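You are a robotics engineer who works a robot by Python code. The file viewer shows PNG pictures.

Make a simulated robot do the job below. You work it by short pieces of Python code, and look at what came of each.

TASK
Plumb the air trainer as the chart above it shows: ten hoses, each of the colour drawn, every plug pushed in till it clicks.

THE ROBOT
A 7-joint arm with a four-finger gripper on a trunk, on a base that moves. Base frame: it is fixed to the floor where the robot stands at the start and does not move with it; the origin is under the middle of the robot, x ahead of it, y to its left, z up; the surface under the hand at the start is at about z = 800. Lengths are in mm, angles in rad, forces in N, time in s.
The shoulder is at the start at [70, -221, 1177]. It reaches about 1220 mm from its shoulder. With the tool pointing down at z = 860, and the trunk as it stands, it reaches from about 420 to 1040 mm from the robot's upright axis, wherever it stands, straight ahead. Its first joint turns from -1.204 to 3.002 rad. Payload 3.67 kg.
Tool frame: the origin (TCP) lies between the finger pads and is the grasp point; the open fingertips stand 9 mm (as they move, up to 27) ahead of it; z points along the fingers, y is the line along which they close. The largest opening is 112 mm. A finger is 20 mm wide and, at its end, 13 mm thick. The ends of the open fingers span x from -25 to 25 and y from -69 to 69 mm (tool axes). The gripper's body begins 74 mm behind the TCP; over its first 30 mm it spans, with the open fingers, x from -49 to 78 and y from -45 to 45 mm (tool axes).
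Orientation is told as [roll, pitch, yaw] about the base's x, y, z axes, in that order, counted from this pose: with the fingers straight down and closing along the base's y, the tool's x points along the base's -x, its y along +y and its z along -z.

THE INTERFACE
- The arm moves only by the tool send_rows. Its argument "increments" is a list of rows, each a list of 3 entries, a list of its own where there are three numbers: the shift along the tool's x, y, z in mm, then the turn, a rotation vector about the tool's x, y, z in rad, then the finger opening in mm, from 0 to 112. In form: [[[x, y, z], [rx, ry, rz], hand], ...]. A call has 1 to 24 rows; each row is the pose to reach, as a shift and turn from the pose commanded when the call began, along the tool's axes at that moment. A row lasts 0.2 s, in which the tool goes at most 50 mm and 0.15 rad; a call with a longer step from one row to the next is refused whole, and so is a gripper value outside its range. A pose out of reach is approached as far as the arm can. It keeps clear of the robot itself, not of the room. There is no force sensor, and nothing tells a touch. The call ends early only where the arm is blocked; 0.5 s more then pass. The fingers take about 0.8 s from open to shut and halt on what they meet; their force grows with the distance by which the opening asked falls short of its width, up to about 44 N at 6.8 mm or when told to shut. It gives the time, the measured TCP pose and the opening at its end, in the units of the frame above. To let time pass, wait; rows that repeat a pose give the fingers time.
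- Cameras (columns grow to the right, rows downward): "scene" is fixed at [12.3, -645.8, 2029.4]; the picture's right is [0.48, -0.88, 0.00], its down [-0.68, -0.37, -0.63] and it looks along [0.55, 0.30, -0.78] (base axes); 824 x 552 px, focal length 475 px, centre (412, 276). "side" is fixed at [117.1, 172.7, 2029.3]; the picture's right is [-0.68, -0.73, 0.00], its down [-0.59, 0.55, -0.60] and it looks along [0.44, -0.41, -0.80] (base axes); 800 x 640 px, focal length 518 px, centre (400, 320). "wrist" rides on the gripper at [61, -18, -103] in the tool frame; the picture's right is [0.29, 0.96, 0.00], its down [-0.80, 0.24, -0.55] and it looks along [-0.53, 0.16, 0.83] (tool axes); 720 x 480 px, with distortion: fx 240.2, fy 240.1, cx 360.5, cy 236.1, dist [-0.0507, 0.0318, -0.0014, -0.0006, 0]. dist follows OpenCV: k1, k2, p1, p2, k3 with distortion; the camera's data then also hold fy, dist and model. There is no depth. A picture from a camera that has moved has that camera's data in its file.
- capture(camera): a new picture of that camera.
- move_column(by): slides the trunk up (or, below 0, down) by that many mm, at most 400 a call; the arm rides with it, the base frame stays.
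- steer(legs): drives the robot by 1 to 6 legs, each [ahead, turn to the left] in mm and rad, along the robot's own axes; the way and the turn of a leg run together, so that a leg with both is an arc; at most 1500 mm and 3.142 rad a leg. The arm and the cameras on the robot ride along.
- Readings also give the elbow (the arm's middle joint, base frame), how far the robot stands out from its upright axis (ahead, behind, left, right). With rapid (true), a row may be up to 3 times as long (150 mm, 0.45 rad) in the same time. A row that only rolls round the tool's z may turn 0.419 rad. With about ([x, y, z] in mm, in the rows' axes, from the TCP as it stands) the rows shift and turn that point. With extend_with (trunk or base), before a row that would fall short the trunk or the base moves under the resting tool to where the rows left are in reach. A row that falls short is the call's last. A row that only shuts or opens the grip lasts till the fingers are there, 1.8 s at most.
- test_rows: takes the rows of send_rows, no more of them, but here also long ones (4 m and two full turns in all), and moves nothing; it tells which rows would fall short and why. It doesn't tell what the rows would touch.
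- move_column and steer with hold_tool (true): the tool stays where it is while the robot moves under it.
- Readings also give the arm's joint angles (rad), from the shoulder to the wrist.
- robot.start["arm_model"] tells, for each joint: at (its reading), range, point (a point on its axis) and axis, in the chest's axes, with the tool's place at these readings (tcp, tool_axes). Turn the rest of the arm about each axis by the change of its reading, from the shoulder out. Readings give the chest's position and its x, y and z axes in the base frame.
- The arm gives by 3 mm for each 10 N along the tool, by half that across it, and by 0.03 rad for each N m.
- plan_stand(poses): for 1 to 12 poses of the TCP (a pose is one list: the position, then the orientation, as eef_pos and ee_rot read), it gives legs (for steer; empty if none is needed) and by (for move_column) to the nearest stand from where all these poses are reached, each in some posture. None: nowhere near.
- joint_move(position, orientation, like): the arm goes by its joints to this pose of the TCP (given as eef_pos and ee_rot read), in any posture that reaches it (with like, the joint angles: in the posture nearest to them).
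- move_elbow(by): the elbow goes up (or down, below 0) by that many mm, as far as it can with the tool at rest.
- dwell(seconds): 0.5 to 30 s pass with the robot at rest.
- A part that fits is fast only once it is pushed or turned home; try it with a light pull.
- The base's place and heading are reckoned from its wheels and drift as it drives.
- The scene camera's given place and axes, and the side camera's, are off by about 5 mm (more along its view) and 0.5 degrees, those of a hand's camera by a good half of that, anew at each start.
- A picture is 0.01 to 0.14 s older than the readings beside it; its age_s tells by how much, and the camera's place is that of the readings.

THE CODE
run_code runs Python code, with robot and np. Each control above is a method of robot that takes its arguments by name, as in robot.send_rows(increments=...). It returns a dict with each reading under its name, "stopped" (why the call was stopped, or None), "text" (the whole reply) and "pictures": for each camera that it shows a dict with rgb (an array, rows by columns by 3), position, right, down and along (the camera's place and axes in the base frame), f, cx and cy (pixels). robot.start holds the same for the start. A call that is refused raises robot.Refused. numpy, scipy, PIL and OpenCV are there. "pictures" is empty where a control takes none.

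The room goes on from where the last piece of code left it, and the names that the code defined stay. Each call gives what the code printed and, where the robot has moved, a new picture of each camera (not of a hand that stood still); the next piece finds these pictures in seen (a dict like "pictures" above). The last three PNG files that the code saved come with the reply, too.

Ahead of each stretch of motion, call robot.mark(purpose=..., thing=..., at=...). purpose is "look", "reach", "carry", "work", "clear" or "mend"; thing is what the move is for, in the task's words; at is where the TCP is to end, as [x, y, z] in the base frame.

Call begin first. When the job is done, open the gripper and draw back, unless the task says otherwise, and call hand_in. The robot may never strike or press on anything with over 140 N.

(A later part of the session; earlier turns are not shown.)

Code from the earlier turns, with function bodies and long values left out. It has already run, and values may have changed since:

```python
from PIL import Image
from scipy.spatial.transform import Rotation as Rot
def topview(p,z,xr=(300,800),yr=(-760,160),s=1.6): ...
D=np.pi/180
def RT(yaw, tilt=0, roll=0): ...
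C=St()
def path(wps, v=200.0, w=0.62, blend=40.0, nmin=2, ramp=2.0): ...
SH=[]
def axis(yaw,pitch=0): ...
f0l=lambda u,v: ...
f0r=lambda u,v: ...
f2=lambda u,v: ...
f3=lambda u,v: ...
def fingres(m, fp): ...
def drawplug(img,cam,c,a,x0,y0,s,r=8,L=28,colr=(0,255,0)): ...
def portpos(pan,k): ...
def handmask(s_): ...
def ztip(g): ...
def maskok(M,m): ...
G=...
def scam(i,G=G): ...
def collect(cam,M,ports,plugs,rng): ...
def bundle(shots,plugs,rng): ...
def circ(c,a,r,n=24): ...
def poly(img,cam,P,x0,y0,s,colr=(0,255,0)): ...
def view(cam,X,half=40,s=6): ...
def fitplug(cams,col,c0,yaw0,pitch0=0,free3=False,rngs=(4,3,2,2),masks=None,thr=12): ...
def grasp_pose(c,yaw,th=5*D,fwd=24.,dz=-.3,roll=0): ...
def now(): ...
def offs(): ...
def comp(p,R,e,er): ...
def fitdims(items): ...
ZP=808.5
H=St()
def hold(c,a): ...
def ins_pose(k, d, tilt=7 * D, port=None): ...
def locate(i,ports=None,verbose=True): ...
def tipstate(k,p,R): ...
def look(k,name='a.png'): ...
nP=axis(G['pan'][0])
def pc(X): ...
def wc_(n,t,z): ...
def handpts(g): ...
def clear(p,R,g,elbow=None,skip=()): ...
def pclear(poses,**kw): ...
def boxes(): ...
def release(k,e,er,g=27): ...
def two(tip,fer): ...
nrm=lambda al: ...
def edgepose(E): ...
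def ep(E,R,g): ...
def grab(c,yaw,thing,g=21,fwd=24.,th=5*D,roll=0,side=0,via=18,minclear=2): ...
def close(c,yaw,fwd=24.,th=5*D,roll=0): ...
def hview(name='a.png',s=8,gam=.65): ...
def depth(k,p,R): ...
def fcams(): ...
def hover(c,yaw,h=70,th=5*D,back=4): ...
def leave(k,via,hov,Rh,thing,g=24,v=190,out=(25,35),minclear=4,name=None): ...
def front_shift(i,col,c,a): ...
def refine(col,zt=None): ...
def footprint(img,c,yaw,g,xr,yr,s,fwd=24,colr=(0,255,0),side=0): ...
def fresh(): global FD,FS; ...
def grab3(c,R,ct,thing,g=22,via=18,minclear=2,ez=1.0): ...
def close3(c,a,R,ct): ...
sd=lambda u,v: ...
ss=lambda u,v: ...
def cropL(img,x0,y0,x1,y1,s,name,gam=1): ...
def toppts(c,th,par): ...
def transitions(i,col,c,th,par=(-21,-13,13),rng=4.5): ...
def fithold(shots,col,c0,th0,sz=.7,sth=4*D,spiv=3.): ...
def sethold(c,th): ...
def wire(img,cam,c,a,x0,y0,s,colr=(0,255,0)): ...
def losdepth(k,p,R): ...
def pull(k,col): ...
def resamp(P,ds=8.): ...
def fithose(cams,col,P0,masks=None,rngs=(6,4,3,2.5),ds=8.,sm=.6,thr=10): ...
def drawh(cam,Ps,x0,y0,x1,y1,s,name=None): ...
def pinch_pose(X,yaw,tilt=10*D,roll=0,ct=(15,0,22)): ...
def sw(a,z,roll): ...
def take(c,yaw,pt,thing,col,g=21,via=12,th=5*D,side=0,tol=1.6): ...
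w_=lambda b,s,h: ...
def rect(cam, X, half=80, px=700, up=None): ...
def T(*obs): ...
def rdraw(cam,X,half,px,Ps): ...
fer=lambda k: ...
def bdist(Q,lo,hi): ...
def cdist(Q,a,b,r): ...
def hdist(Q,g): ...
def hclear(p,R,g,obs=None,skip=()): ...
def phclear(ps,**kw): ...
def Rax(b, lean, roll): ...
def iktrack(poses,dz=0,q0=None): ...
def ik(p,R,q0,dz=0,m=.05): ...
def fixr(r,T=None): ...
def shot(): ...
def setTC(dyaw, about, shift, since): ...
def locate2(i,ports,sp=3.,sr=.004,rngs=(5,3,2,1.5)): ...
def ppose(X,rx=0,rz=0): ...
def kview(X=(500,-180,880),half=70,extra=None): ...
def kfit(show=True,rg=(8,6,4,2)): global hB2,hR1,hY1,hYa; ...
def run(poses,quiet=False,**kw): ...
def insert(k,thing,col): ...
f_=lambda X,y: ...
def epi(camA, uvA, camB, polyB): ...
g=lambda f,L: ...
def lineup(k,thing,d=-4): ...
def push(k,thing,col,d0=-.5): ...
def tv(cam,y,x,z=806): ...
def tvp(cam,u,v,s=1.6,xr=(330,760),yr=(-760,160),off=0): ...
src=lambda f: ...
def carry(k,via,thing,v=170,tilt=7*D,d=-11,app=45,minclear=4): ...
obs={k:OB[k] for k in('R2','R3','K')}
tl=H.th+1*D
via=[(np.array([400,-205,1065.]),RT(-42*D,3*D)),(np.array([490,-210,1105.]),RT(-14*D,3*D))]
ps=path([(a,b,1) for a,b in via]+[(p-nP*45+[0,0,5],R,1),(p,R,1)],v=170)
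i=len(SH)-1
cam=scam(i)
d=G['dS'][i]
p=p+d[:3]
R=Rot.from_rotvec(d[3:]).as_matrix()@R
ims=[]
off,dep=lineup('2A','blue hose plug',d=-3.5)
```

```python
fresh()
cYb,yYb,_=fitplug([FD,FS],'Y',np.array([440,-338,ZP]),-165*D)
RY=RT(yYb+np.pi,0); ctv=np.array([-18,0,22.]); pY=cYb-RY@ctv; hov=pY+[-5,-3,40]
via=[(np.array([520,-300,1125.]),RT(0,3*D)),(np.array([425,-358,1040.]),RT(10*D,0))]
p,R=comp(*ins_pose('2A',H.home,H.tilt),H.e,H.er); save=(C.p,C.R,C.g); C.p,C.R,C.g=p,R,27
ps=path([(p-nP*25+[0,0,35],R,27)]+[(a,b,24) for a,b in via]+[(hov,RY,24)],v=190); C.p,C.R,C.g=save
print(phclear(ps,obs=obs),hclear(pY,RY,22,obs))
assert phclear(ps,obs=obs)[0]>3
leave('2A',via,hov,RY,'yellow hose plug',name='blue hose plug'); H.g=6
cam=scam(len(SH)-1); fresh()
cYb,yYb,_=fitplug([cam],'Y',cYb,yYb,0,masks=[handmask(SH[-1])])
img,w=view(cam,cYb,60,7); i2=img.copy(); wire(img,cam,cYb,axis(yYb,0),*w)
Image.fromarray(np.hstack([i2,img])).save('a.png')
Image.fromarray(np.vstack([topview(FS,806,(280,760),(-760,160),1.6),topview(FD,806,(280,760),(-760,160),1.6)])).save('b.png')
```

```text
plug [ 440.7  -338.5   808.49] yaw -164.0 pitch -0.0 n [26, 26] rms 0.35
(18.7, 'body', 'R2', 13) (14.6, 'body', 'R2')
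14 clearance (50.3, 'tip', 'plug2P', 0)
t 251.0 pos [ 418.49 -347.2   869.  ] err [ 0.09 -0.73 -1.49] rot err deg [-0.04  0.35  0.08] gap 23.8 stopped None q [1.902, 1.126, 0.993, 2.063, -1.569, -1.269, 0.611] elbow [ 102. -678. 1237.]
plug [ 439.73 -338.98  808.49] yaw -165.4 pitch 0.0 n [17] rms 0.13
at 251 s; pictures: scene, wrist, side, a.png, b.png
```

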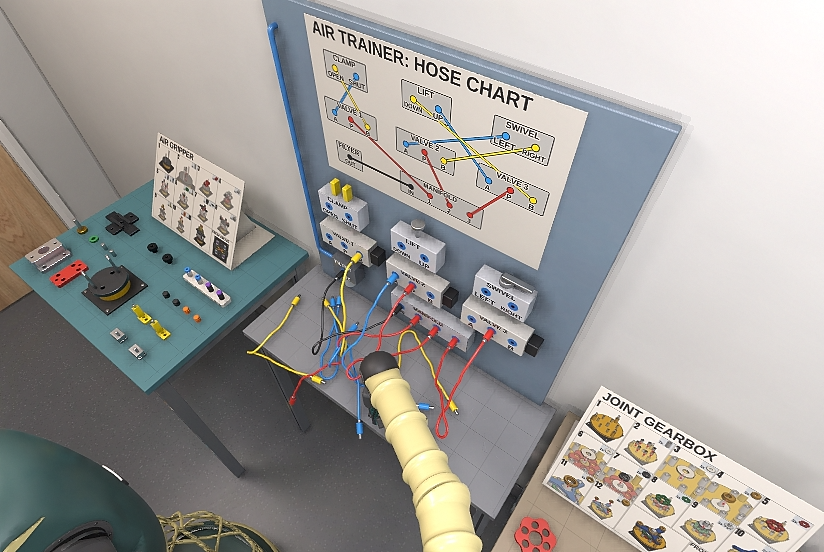

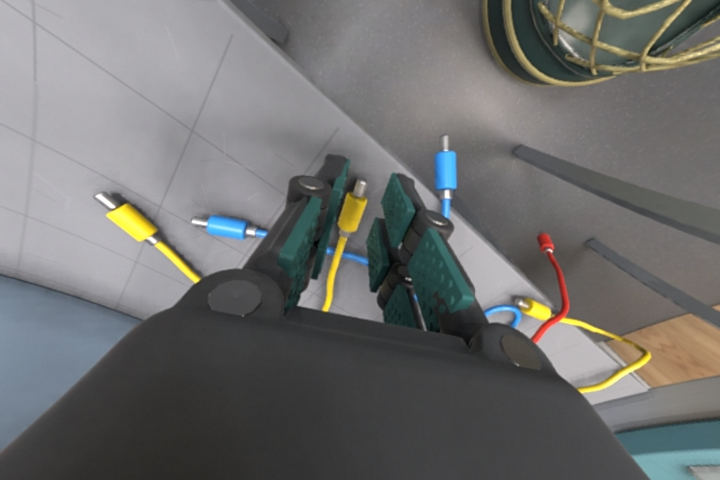

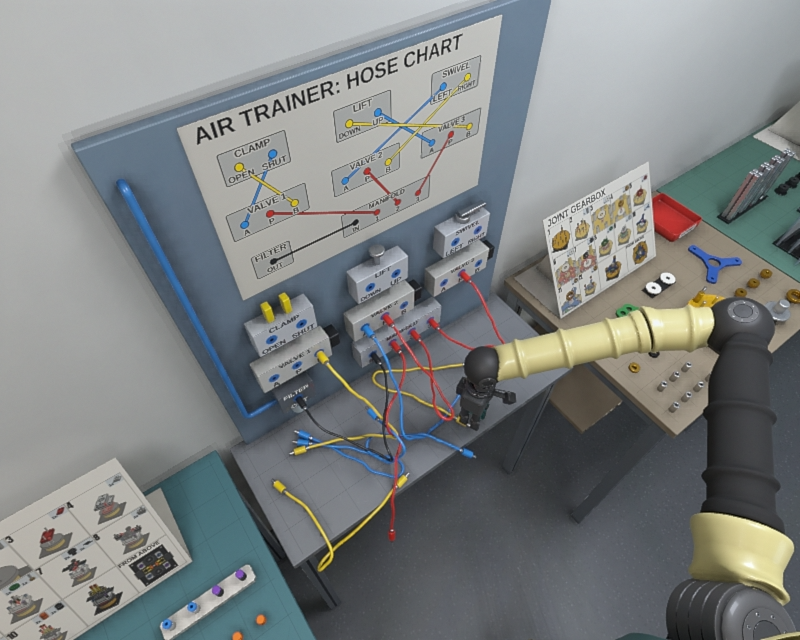

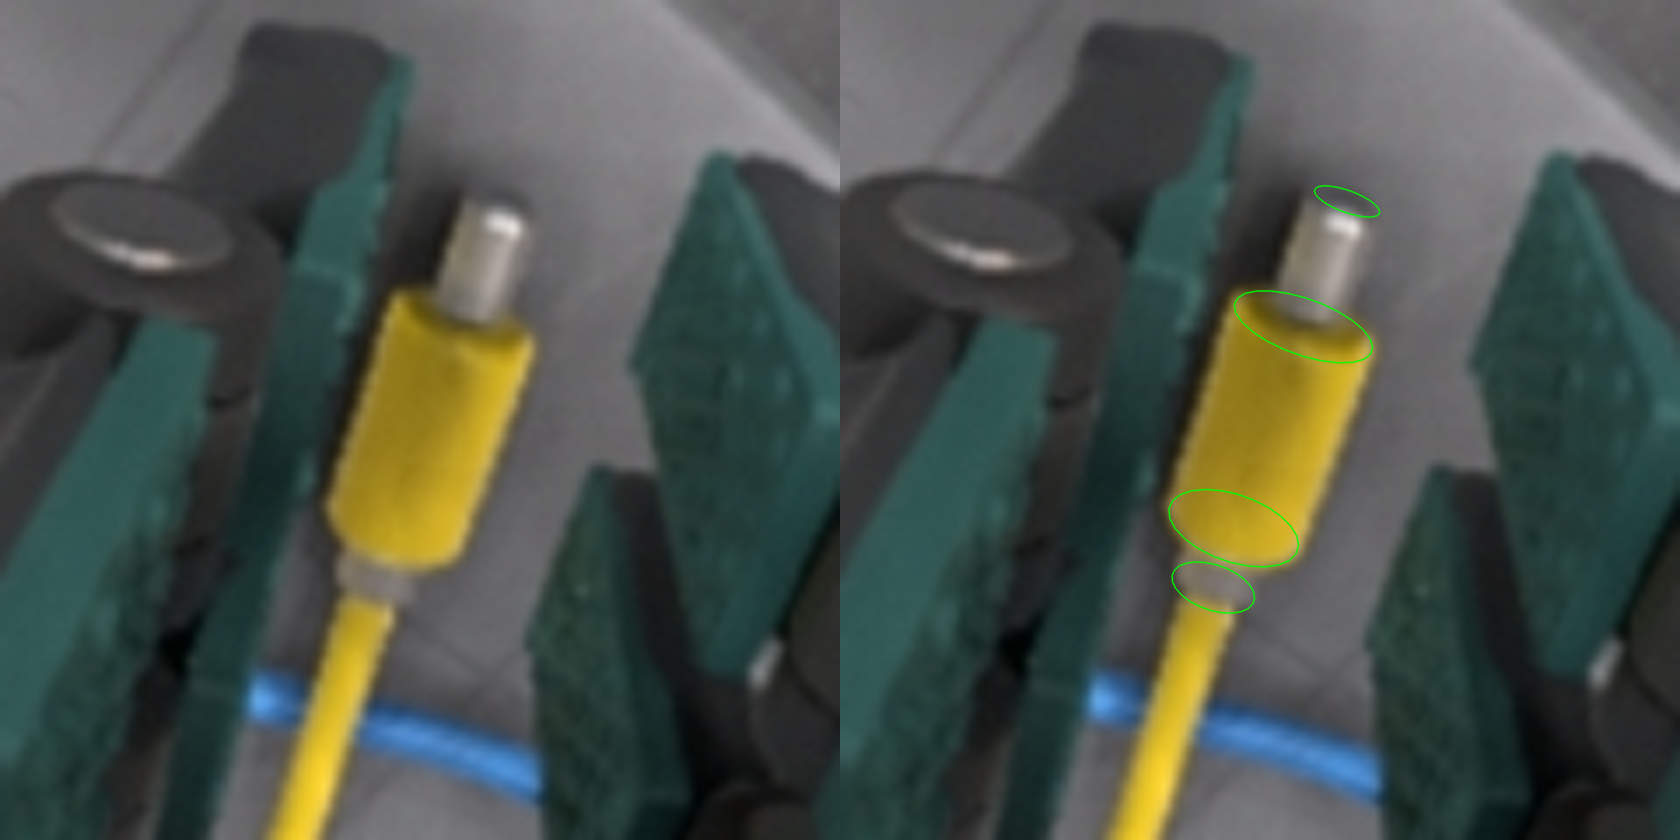

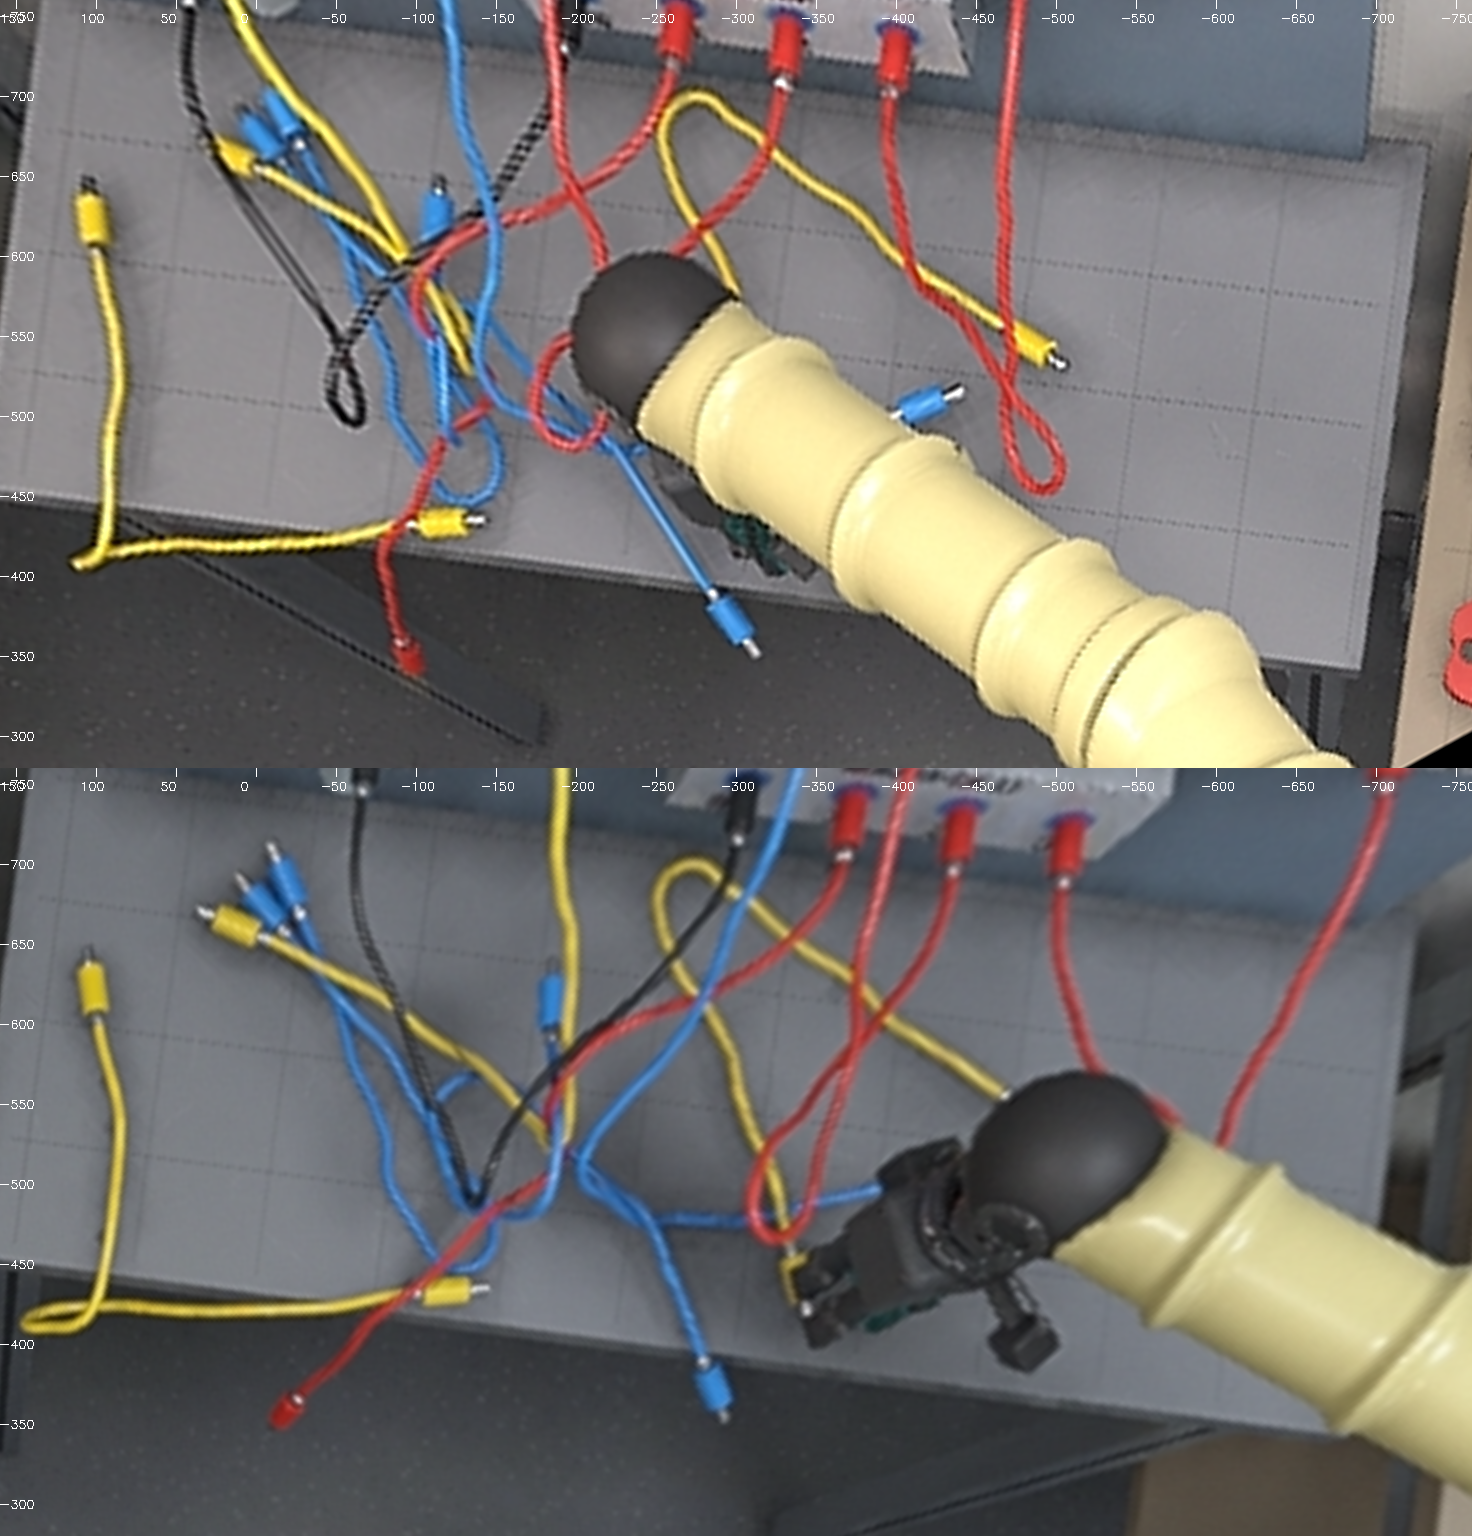

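```python
RY=RT(yYb+np.pi,0); ctv=np.array([-18,0,22.])
gp,d=grab3(cYb,RY,ctv,'yellow hose plug',g=22,via=12,ez=0); assert np.abs(d).max()<2.6
close3(cYb,axis(yYb),RY,ctv)
W=[((428,-343,850),15),((348,-390,905),35),((322,-510,905),70)]
W2=[((372,-615,862),98),((420,-642,822),106),((425,-645,810),107)]
mk=lambda W:[(np.array(c_,float)-RT(y_*D,0)@ctv,RT(y_*D,0),6) for c_,y_ in W]
psall=path(mk(W+W2),v=150); print(pclear(psall),phclear(psall,obs=obs))
ps=path(mk(W),v=150)
robot.mark(purpose='carry',thing='yellow hose plug',at=psall[-1][0].tolist())
run(ps); shot(); fresh()
Image.fromarray(np.vstack([topview(FS,806,(280,760),(-760,160),1.6),topview(FD,806,(280,760),(-760,160),1.6)])).save('b.png')
```

```text
clearance (155.0, 'bulge', 'plugM2', 2) lowest tip 803.4917241874217
off target [ 0.35  0.56 -1.08]
t 253.0 pos [ 420.48 -344.69  829.4 ] err [-1.39 -0.35 -2.17] rot err deg [0.15 0.02 0.29] gap 15.9 stopped None q [1.836, 1.11, 0.984, 2.042, -1.62, -1.204, 0.646] elbow [ 116. -674. 1222.]
off target [-0.87 -0.66 -0.65]
held [-18.97   0.    21.39] -179.8904818675657
(152.8, 'ball', 'sol', 18) (17.7, 'body', 'R2', 0)
t 255.9 pos [ 315.62 -529.02  924.9 ] err [-0.22 -2.11 -2.1 ] rot err deg [ 0.01 -0.13  0.07] gap 15.9 stopped None q [2.094, 1.6, 0.997, 2.136, -1.613, -1.534, -0.684] elbow [-115. -743. 1166.]
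at 256 s; pictures: scene, wrist, side, b.png
```

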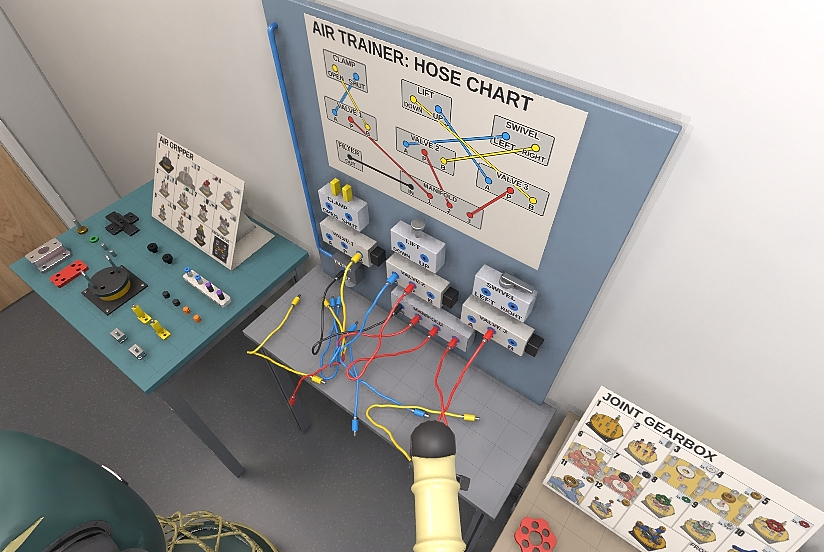

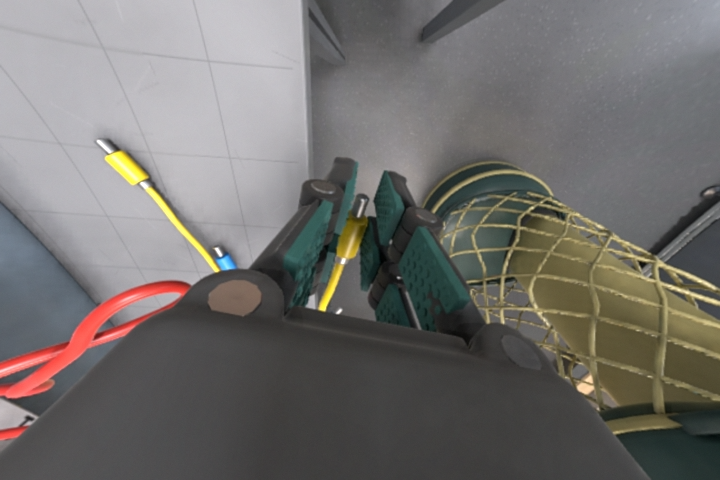

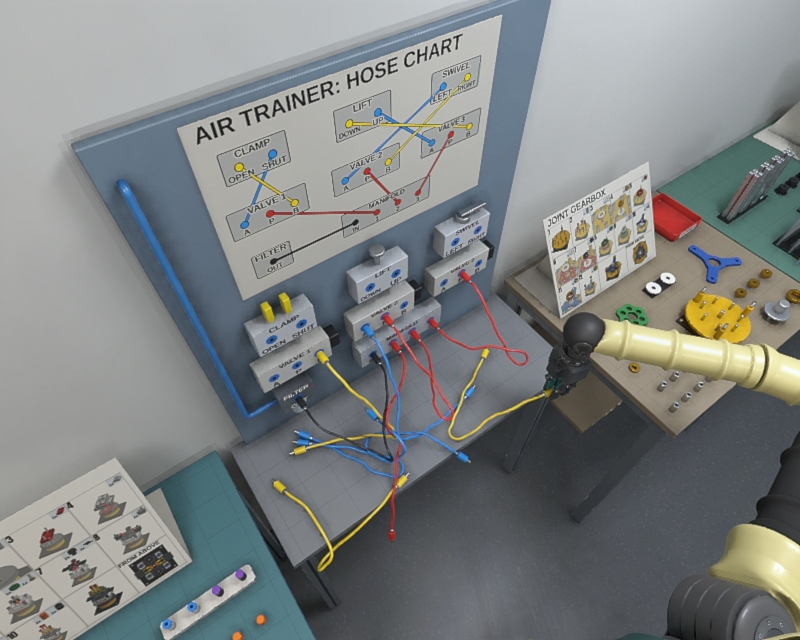

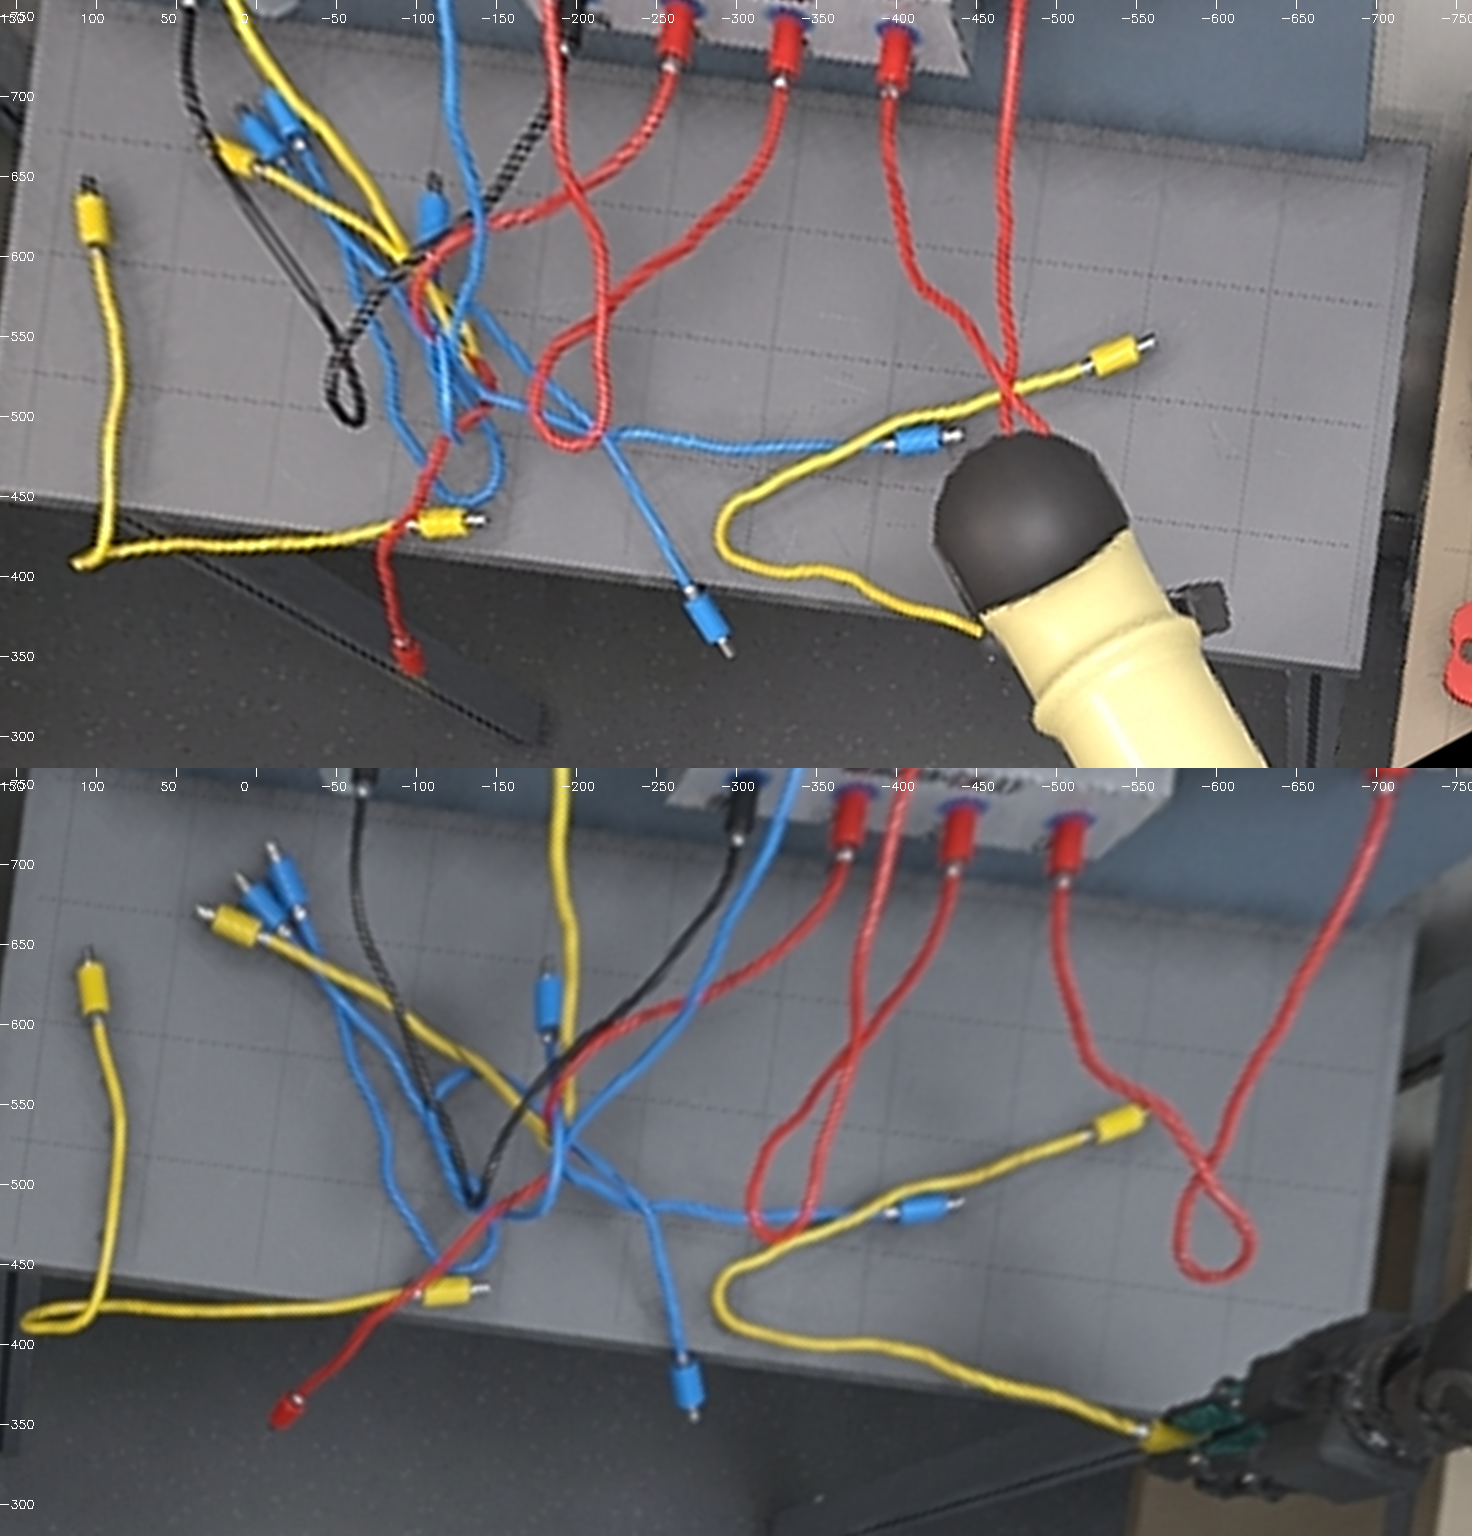

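```python
W2=[((345,-590,895),76),((388,-620,835),80),((392,-620,810),80)]
ps=path(mk(W2),v=130,blend=25); print(pclear(ps),phclear(ps,obs=obs))
robot.mark(purpose='carry',thing='yellow hose plug',at=ps[-1][0].tolist())
run(ps); shot(); fresh()
Image.fromarray(np.vstack([topview(FS,806,(280,760),(-760,160),1.6),topview(FD,806,(280,760),(-760,160),1.6)])).save('b.png')
```

```text
(192.0, 'ball', 'sol', 8) (42.9, 'prox', 'R3', 0)
t 258.8 pos [ 392.35 -637.41  832.3 ] err [3.48 0.32 0.3 ] rot err deg [0.18 0.03 0.1 ] gap 15.9 stopped None q [1.997, 1.478, 0.876, 1.789, -1.59, -1.299, -1.1] elbow [ -61. -739. 1183.]
at 259 s; pictures: scene, wrist, side, b.png
```

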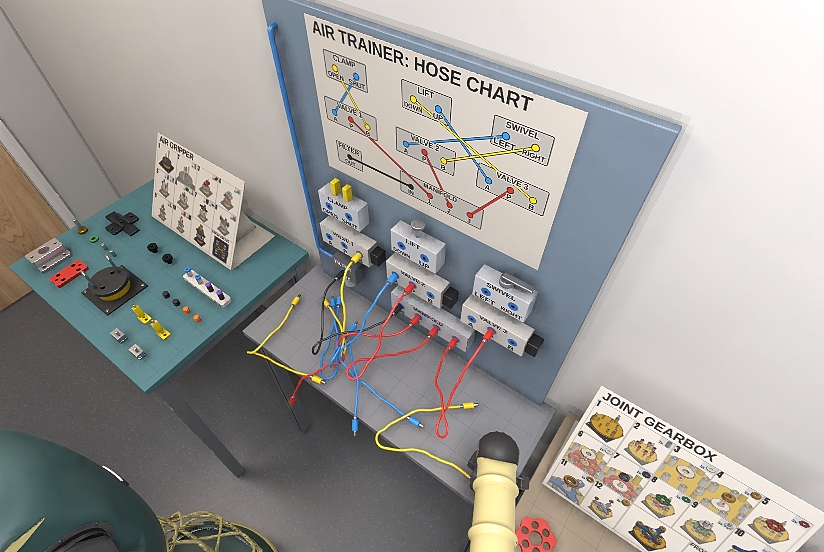

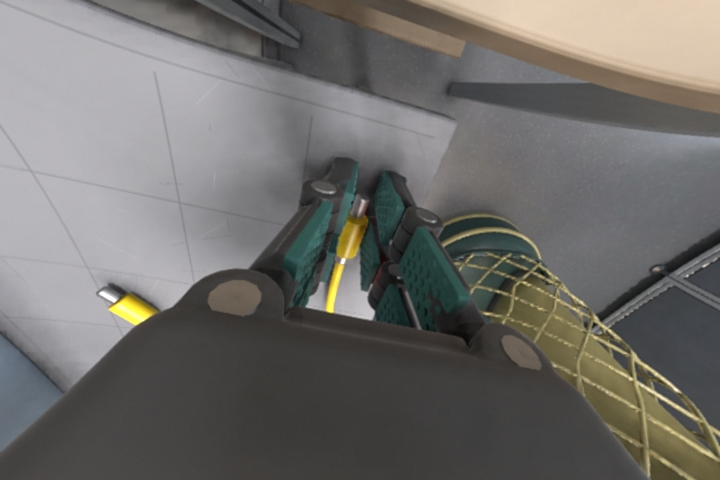

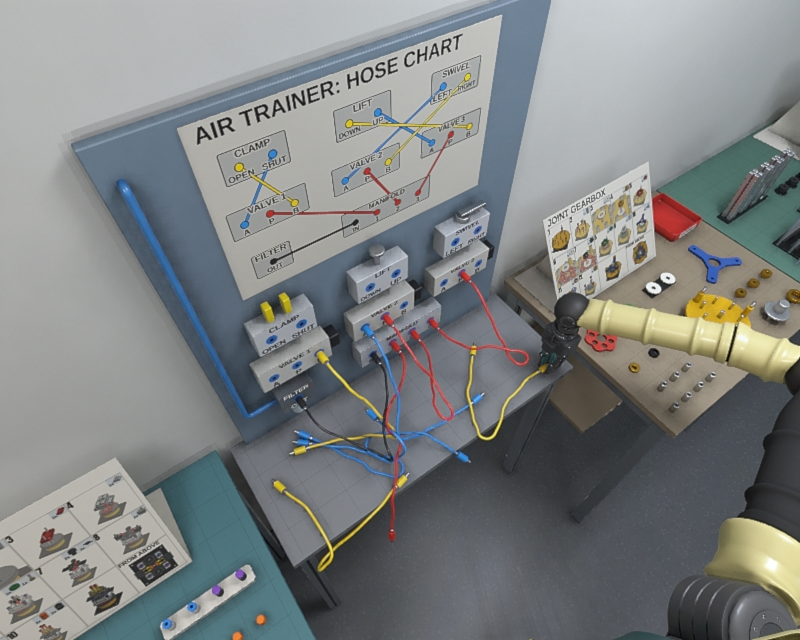

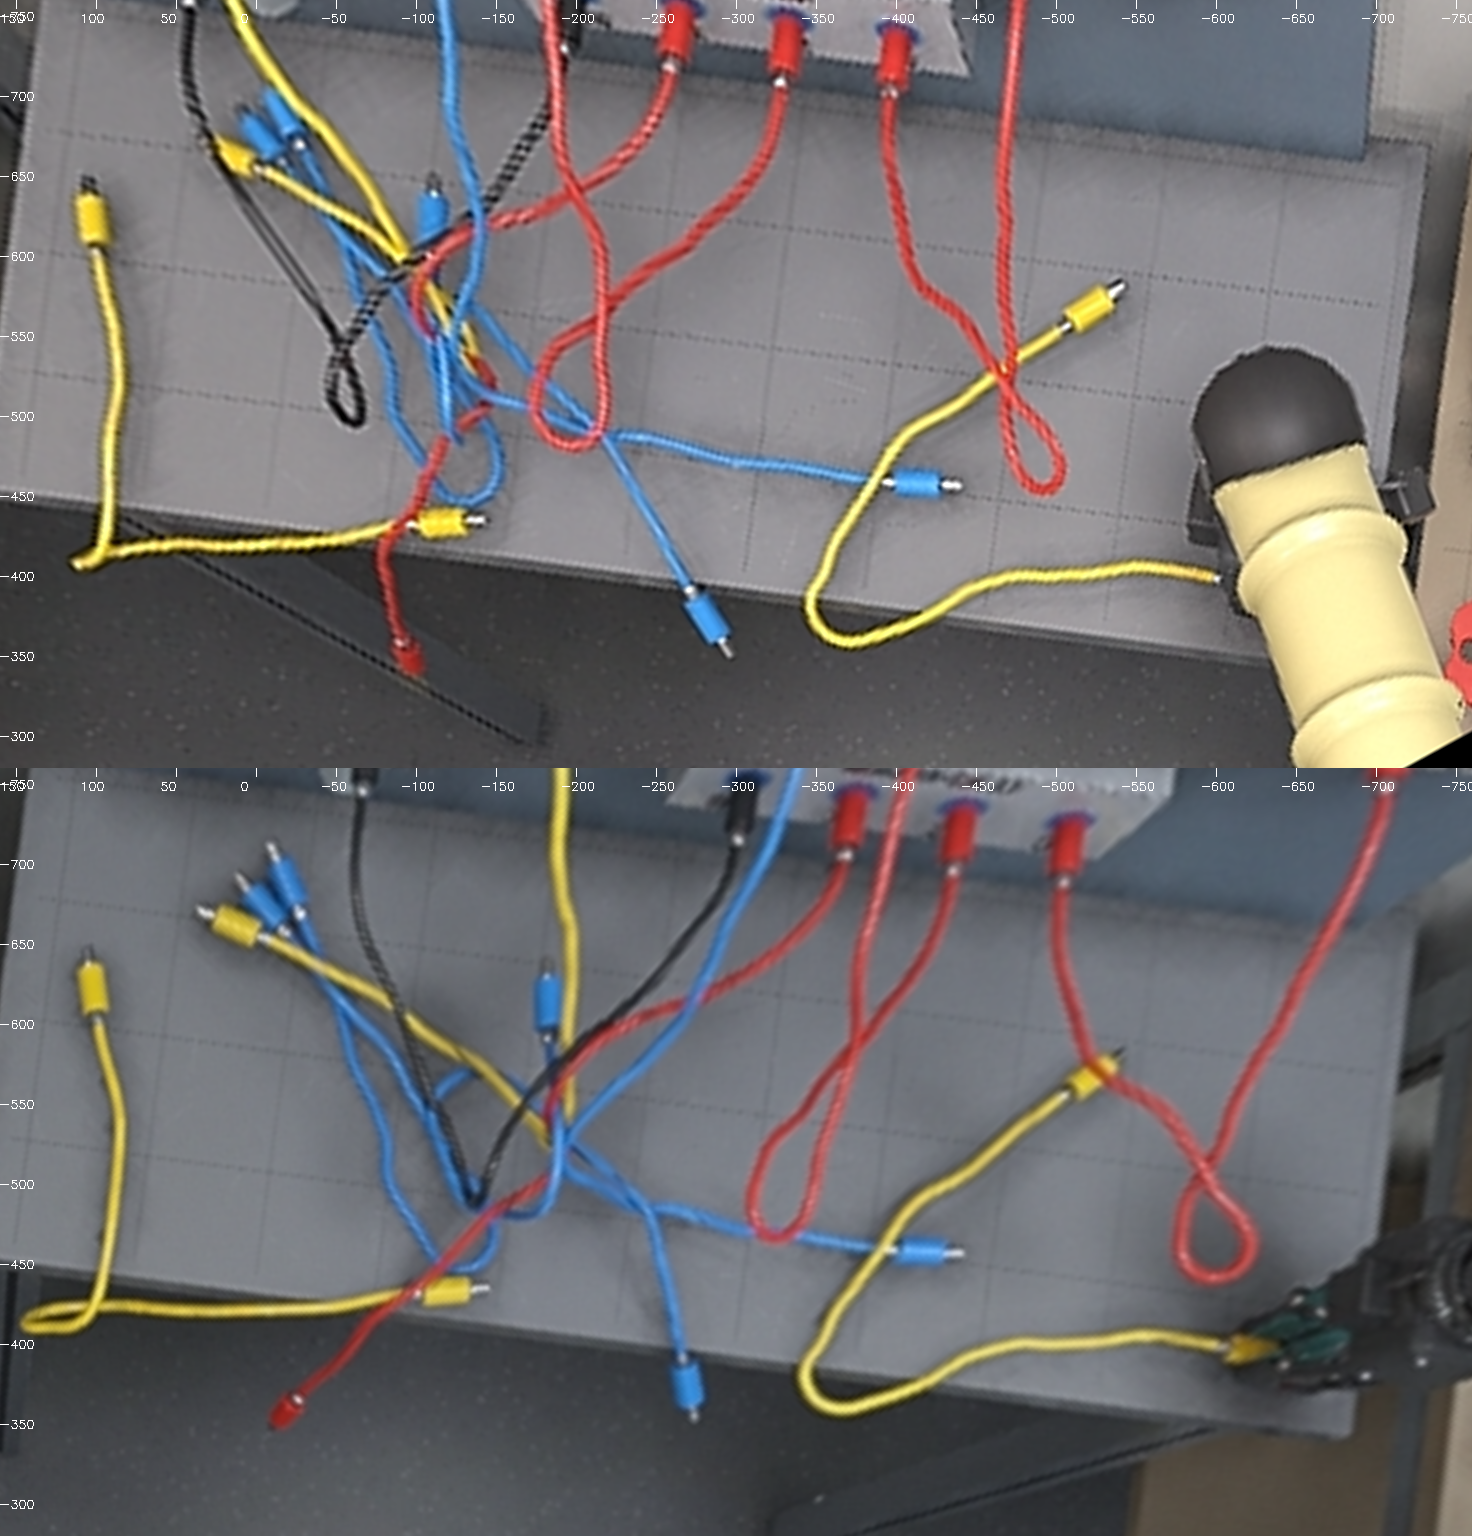

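```python
ps=path(mk([((396,-648,809.5),86)]),v=70); run(ps,quiet=True)
p0,R0_=C.p,C.R; cb=p0+R0_@ctv
robot.mark(purpose='clear',thing='yellow hose plug',at=(p0+[0,8,36]).tolist())
run([(p0,R0_,18),(p0,R0_,26)]+[(p0+[0,4*u,z],R0_,26) for u,z in((.2,10),(1,26),(2,36))]); shot(); cam=scam(len(SH)-1); fresh()
cb,yb,_=fitplug([cam],'Y',np.r_[cb[:2],ZP],-94*D,0,masks=[handmask(SH[-1])],rngs=(12,8,5,3,2))
img,w=view(cam,cb,60,7); wire(img,cam,cb,axis(yb,0),*w); Image.fromarray(img).save('a.png')
Image.fromarray(np.vstack([topview(FS,806,(280,760),(-760,160),1.6),topview(FD,806,(280,760),(-760,160),1.6)])).save('b.png')
```

```text
t 262.8 pos [ 396.43 -656.29  867.9 ] err [1.69 1.67 0.4 ] rot err deg [0.29 0.04 0.06] gap 26.3 stopped None q [2.051, 1.496, 0.894, 1.763, -1.573, -1.37, -1.248] elbow [ -66. -739. 1186.]
plug [ 396.  -648.   808.5] yaw -94.0 pitch 0.0 n [0] rms 0.00
at 263 s; pictures: scene, wrist, side, a.png, b.png
```

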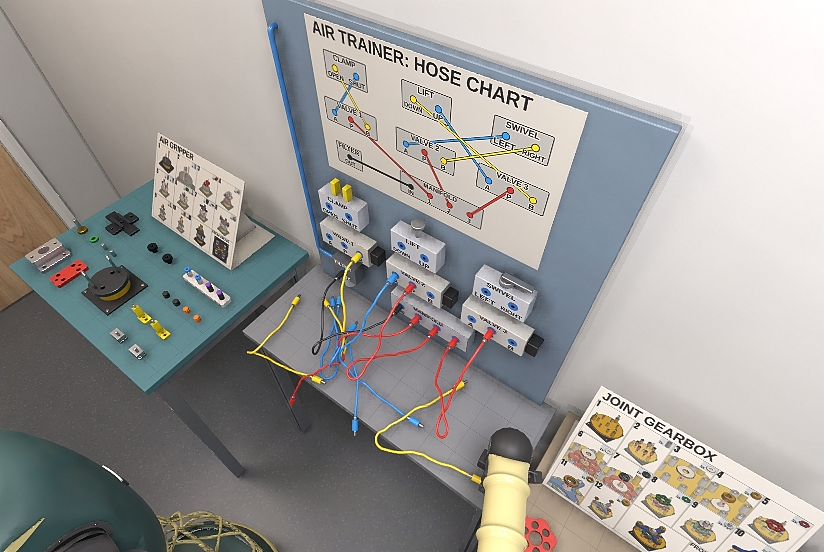

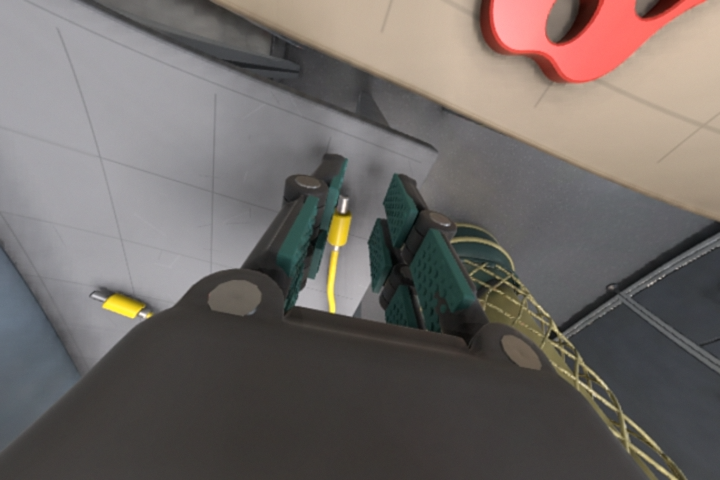

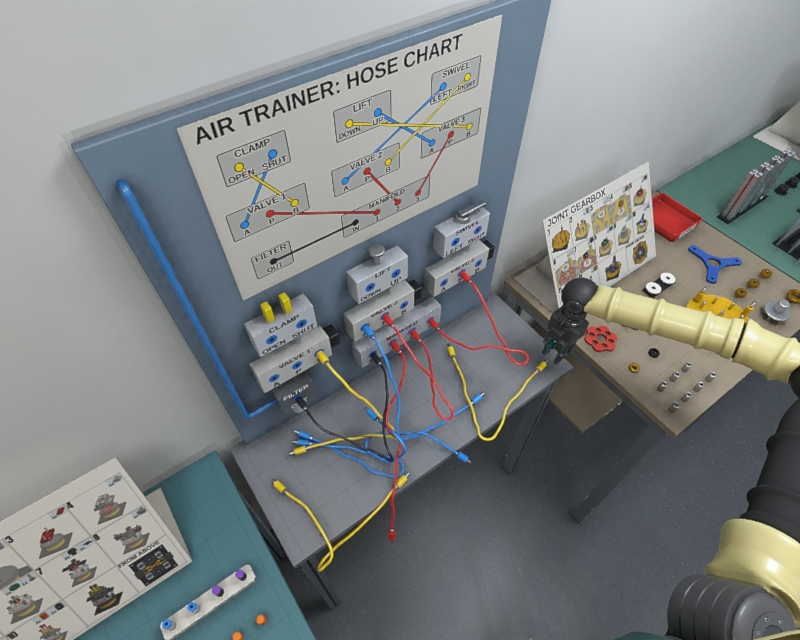

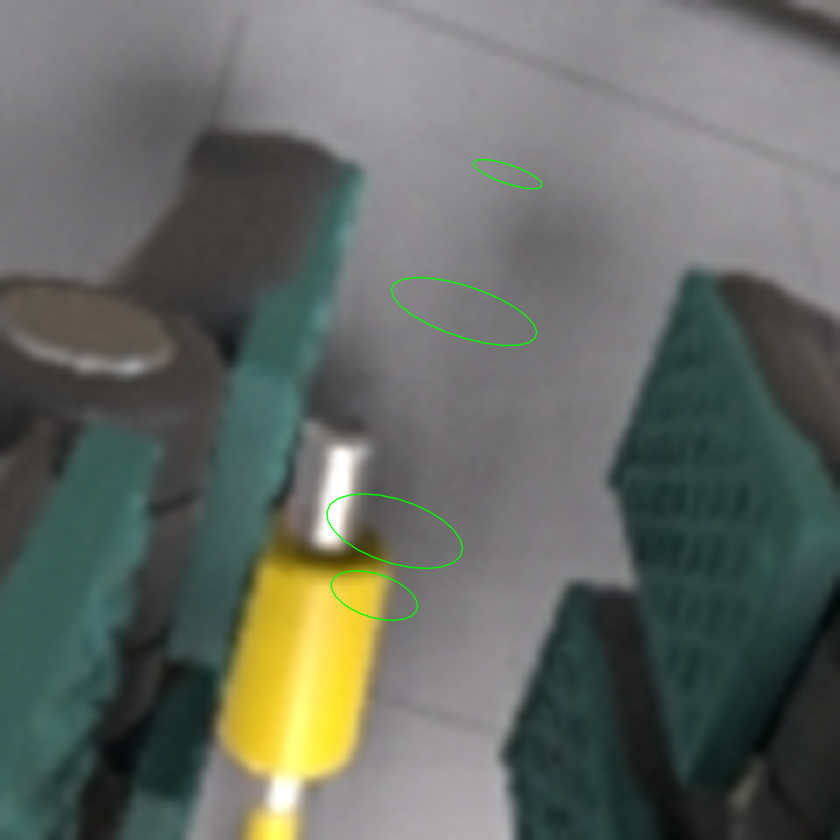

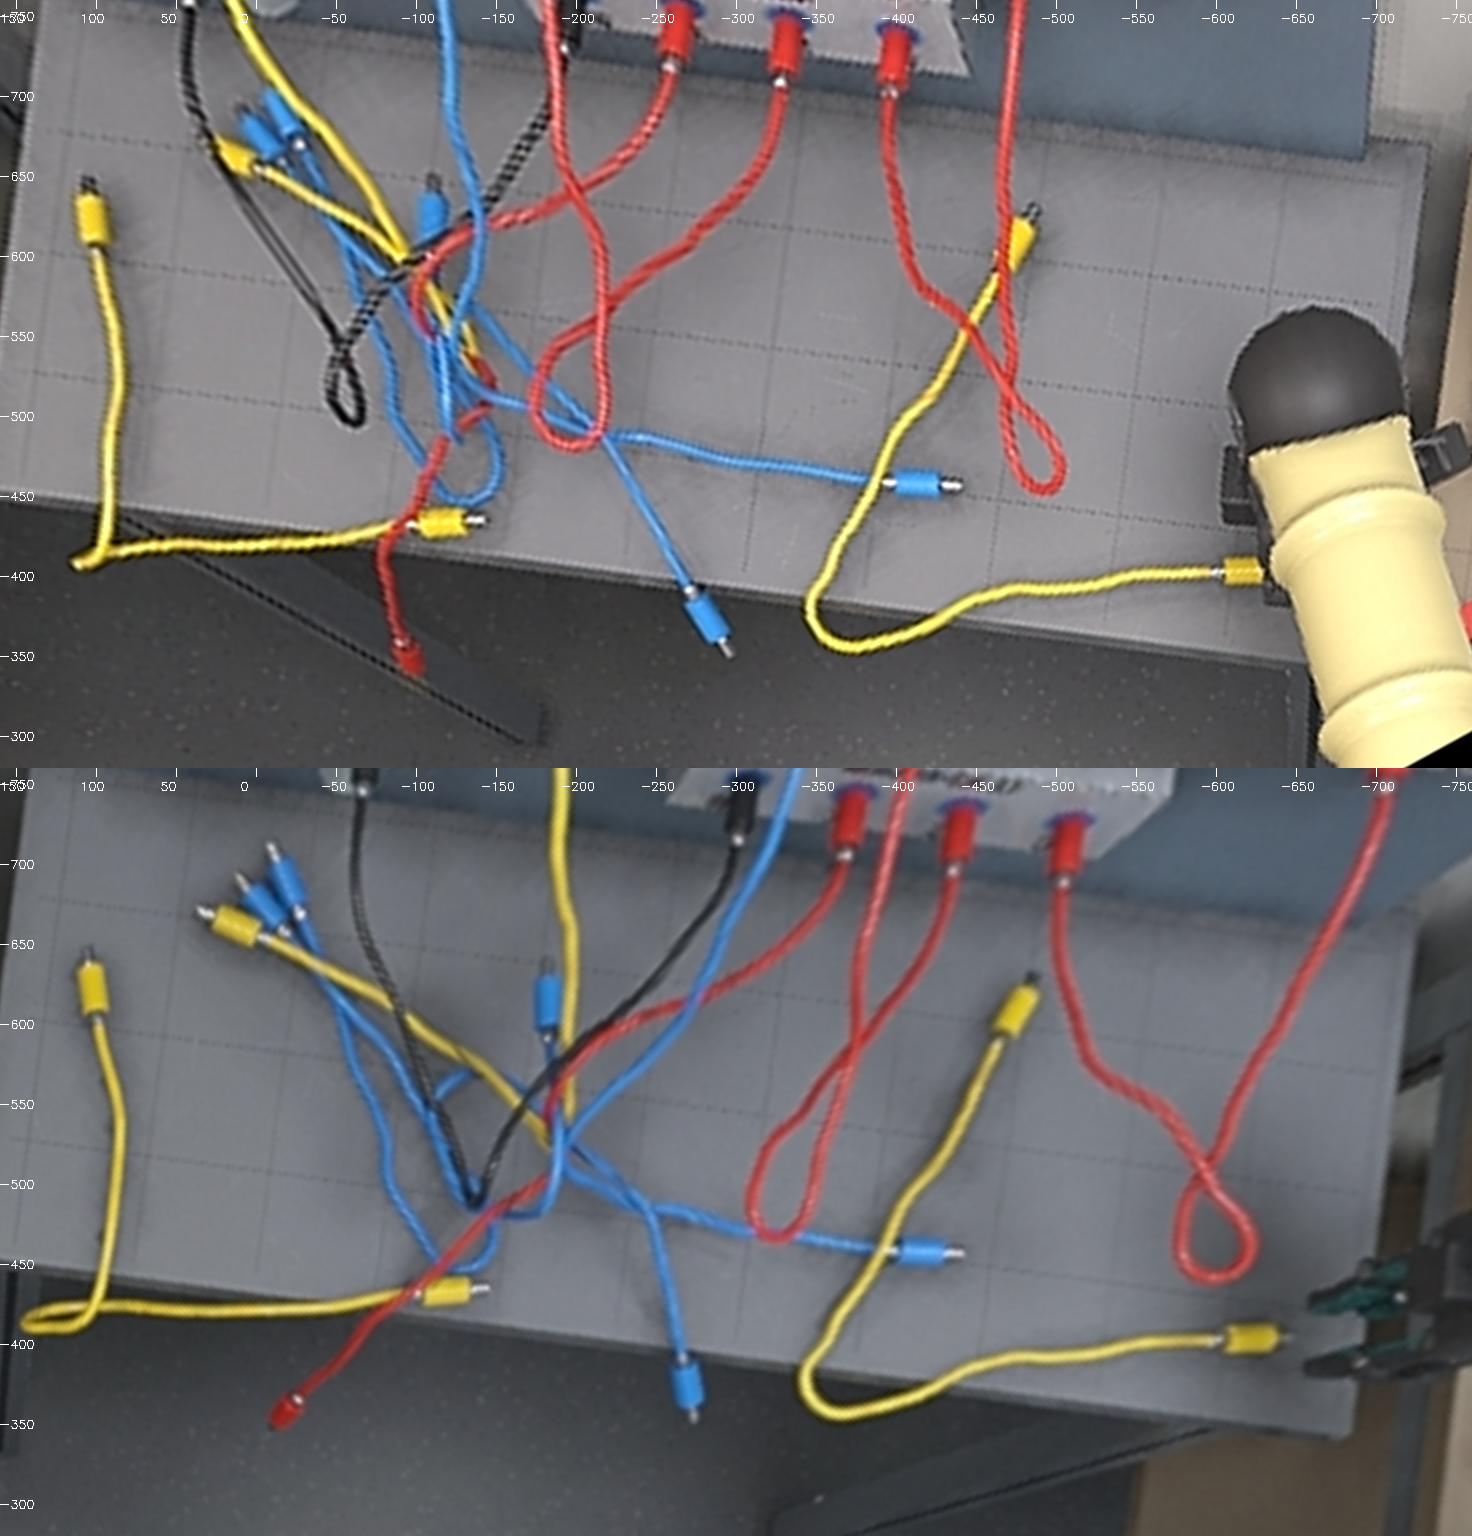

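```python
cb,yb,_=fitplug([cam,FD],'Y',np.array([402,-620,ZP]),-88*D,0,masks=[handmask(SH[-1]),None])
hov,Rh=hover(cb,yb,30,back=0)
ps=path([(np.array([398,-632,870.]),RT(0,0),24),(np.array([398,-606,868.]),RT(-70*D,3*D),24),(hov,Rh,24)],v=120,w=1.5,blend=10)
print(len(ps),pclear(ps),phclear(ps,obs=obs),hclear(*grasp_pose(cb,yb),21,obs))
robot.mark(purpose='reach',thing='yellow hose plug',at=grasp_pose(cb,yb)[0].tolist())
run(ps,rapid=True); shot(); cam=scam(len(SH)-1)
cb,yb,_=fitplug([cam],'Y',cb,yb,0,masks=[handmask(SH[-1])])
img,w=view(cam,cb,60,7); wire(img,cam,cb,axis(yb,0),*w); Image.fromarray(img).save('a.png')
```

```text
plug [ 404.07 -618.32  808.5 ] yaw -88.3 pitch 0.0 n [13, 26] rms 0.63
12 (161.6, 'ball', 'plug3P', 11) (11.2, 'cam', 'R3', 11) (5.9, 'cam', 'R3')
t 265.7 pos [ 401.37 -592.37  857.1 ] err [ 1.08  0.12 -2.44] rot err deg [-0.1   0.05 -0.04] gap 24.2 stopped None q [2.023, 1.428, 0.887, 1.881, -1.667, -1.365, 1.993] elbow [ -39. -734. 1197.]
plug [ 403.89 -618.82  808.49] yaw -88.3 pitch -0.0 n [22] rms 0.10
at 266 s; pictures: scene, wrist, side, a.png
```

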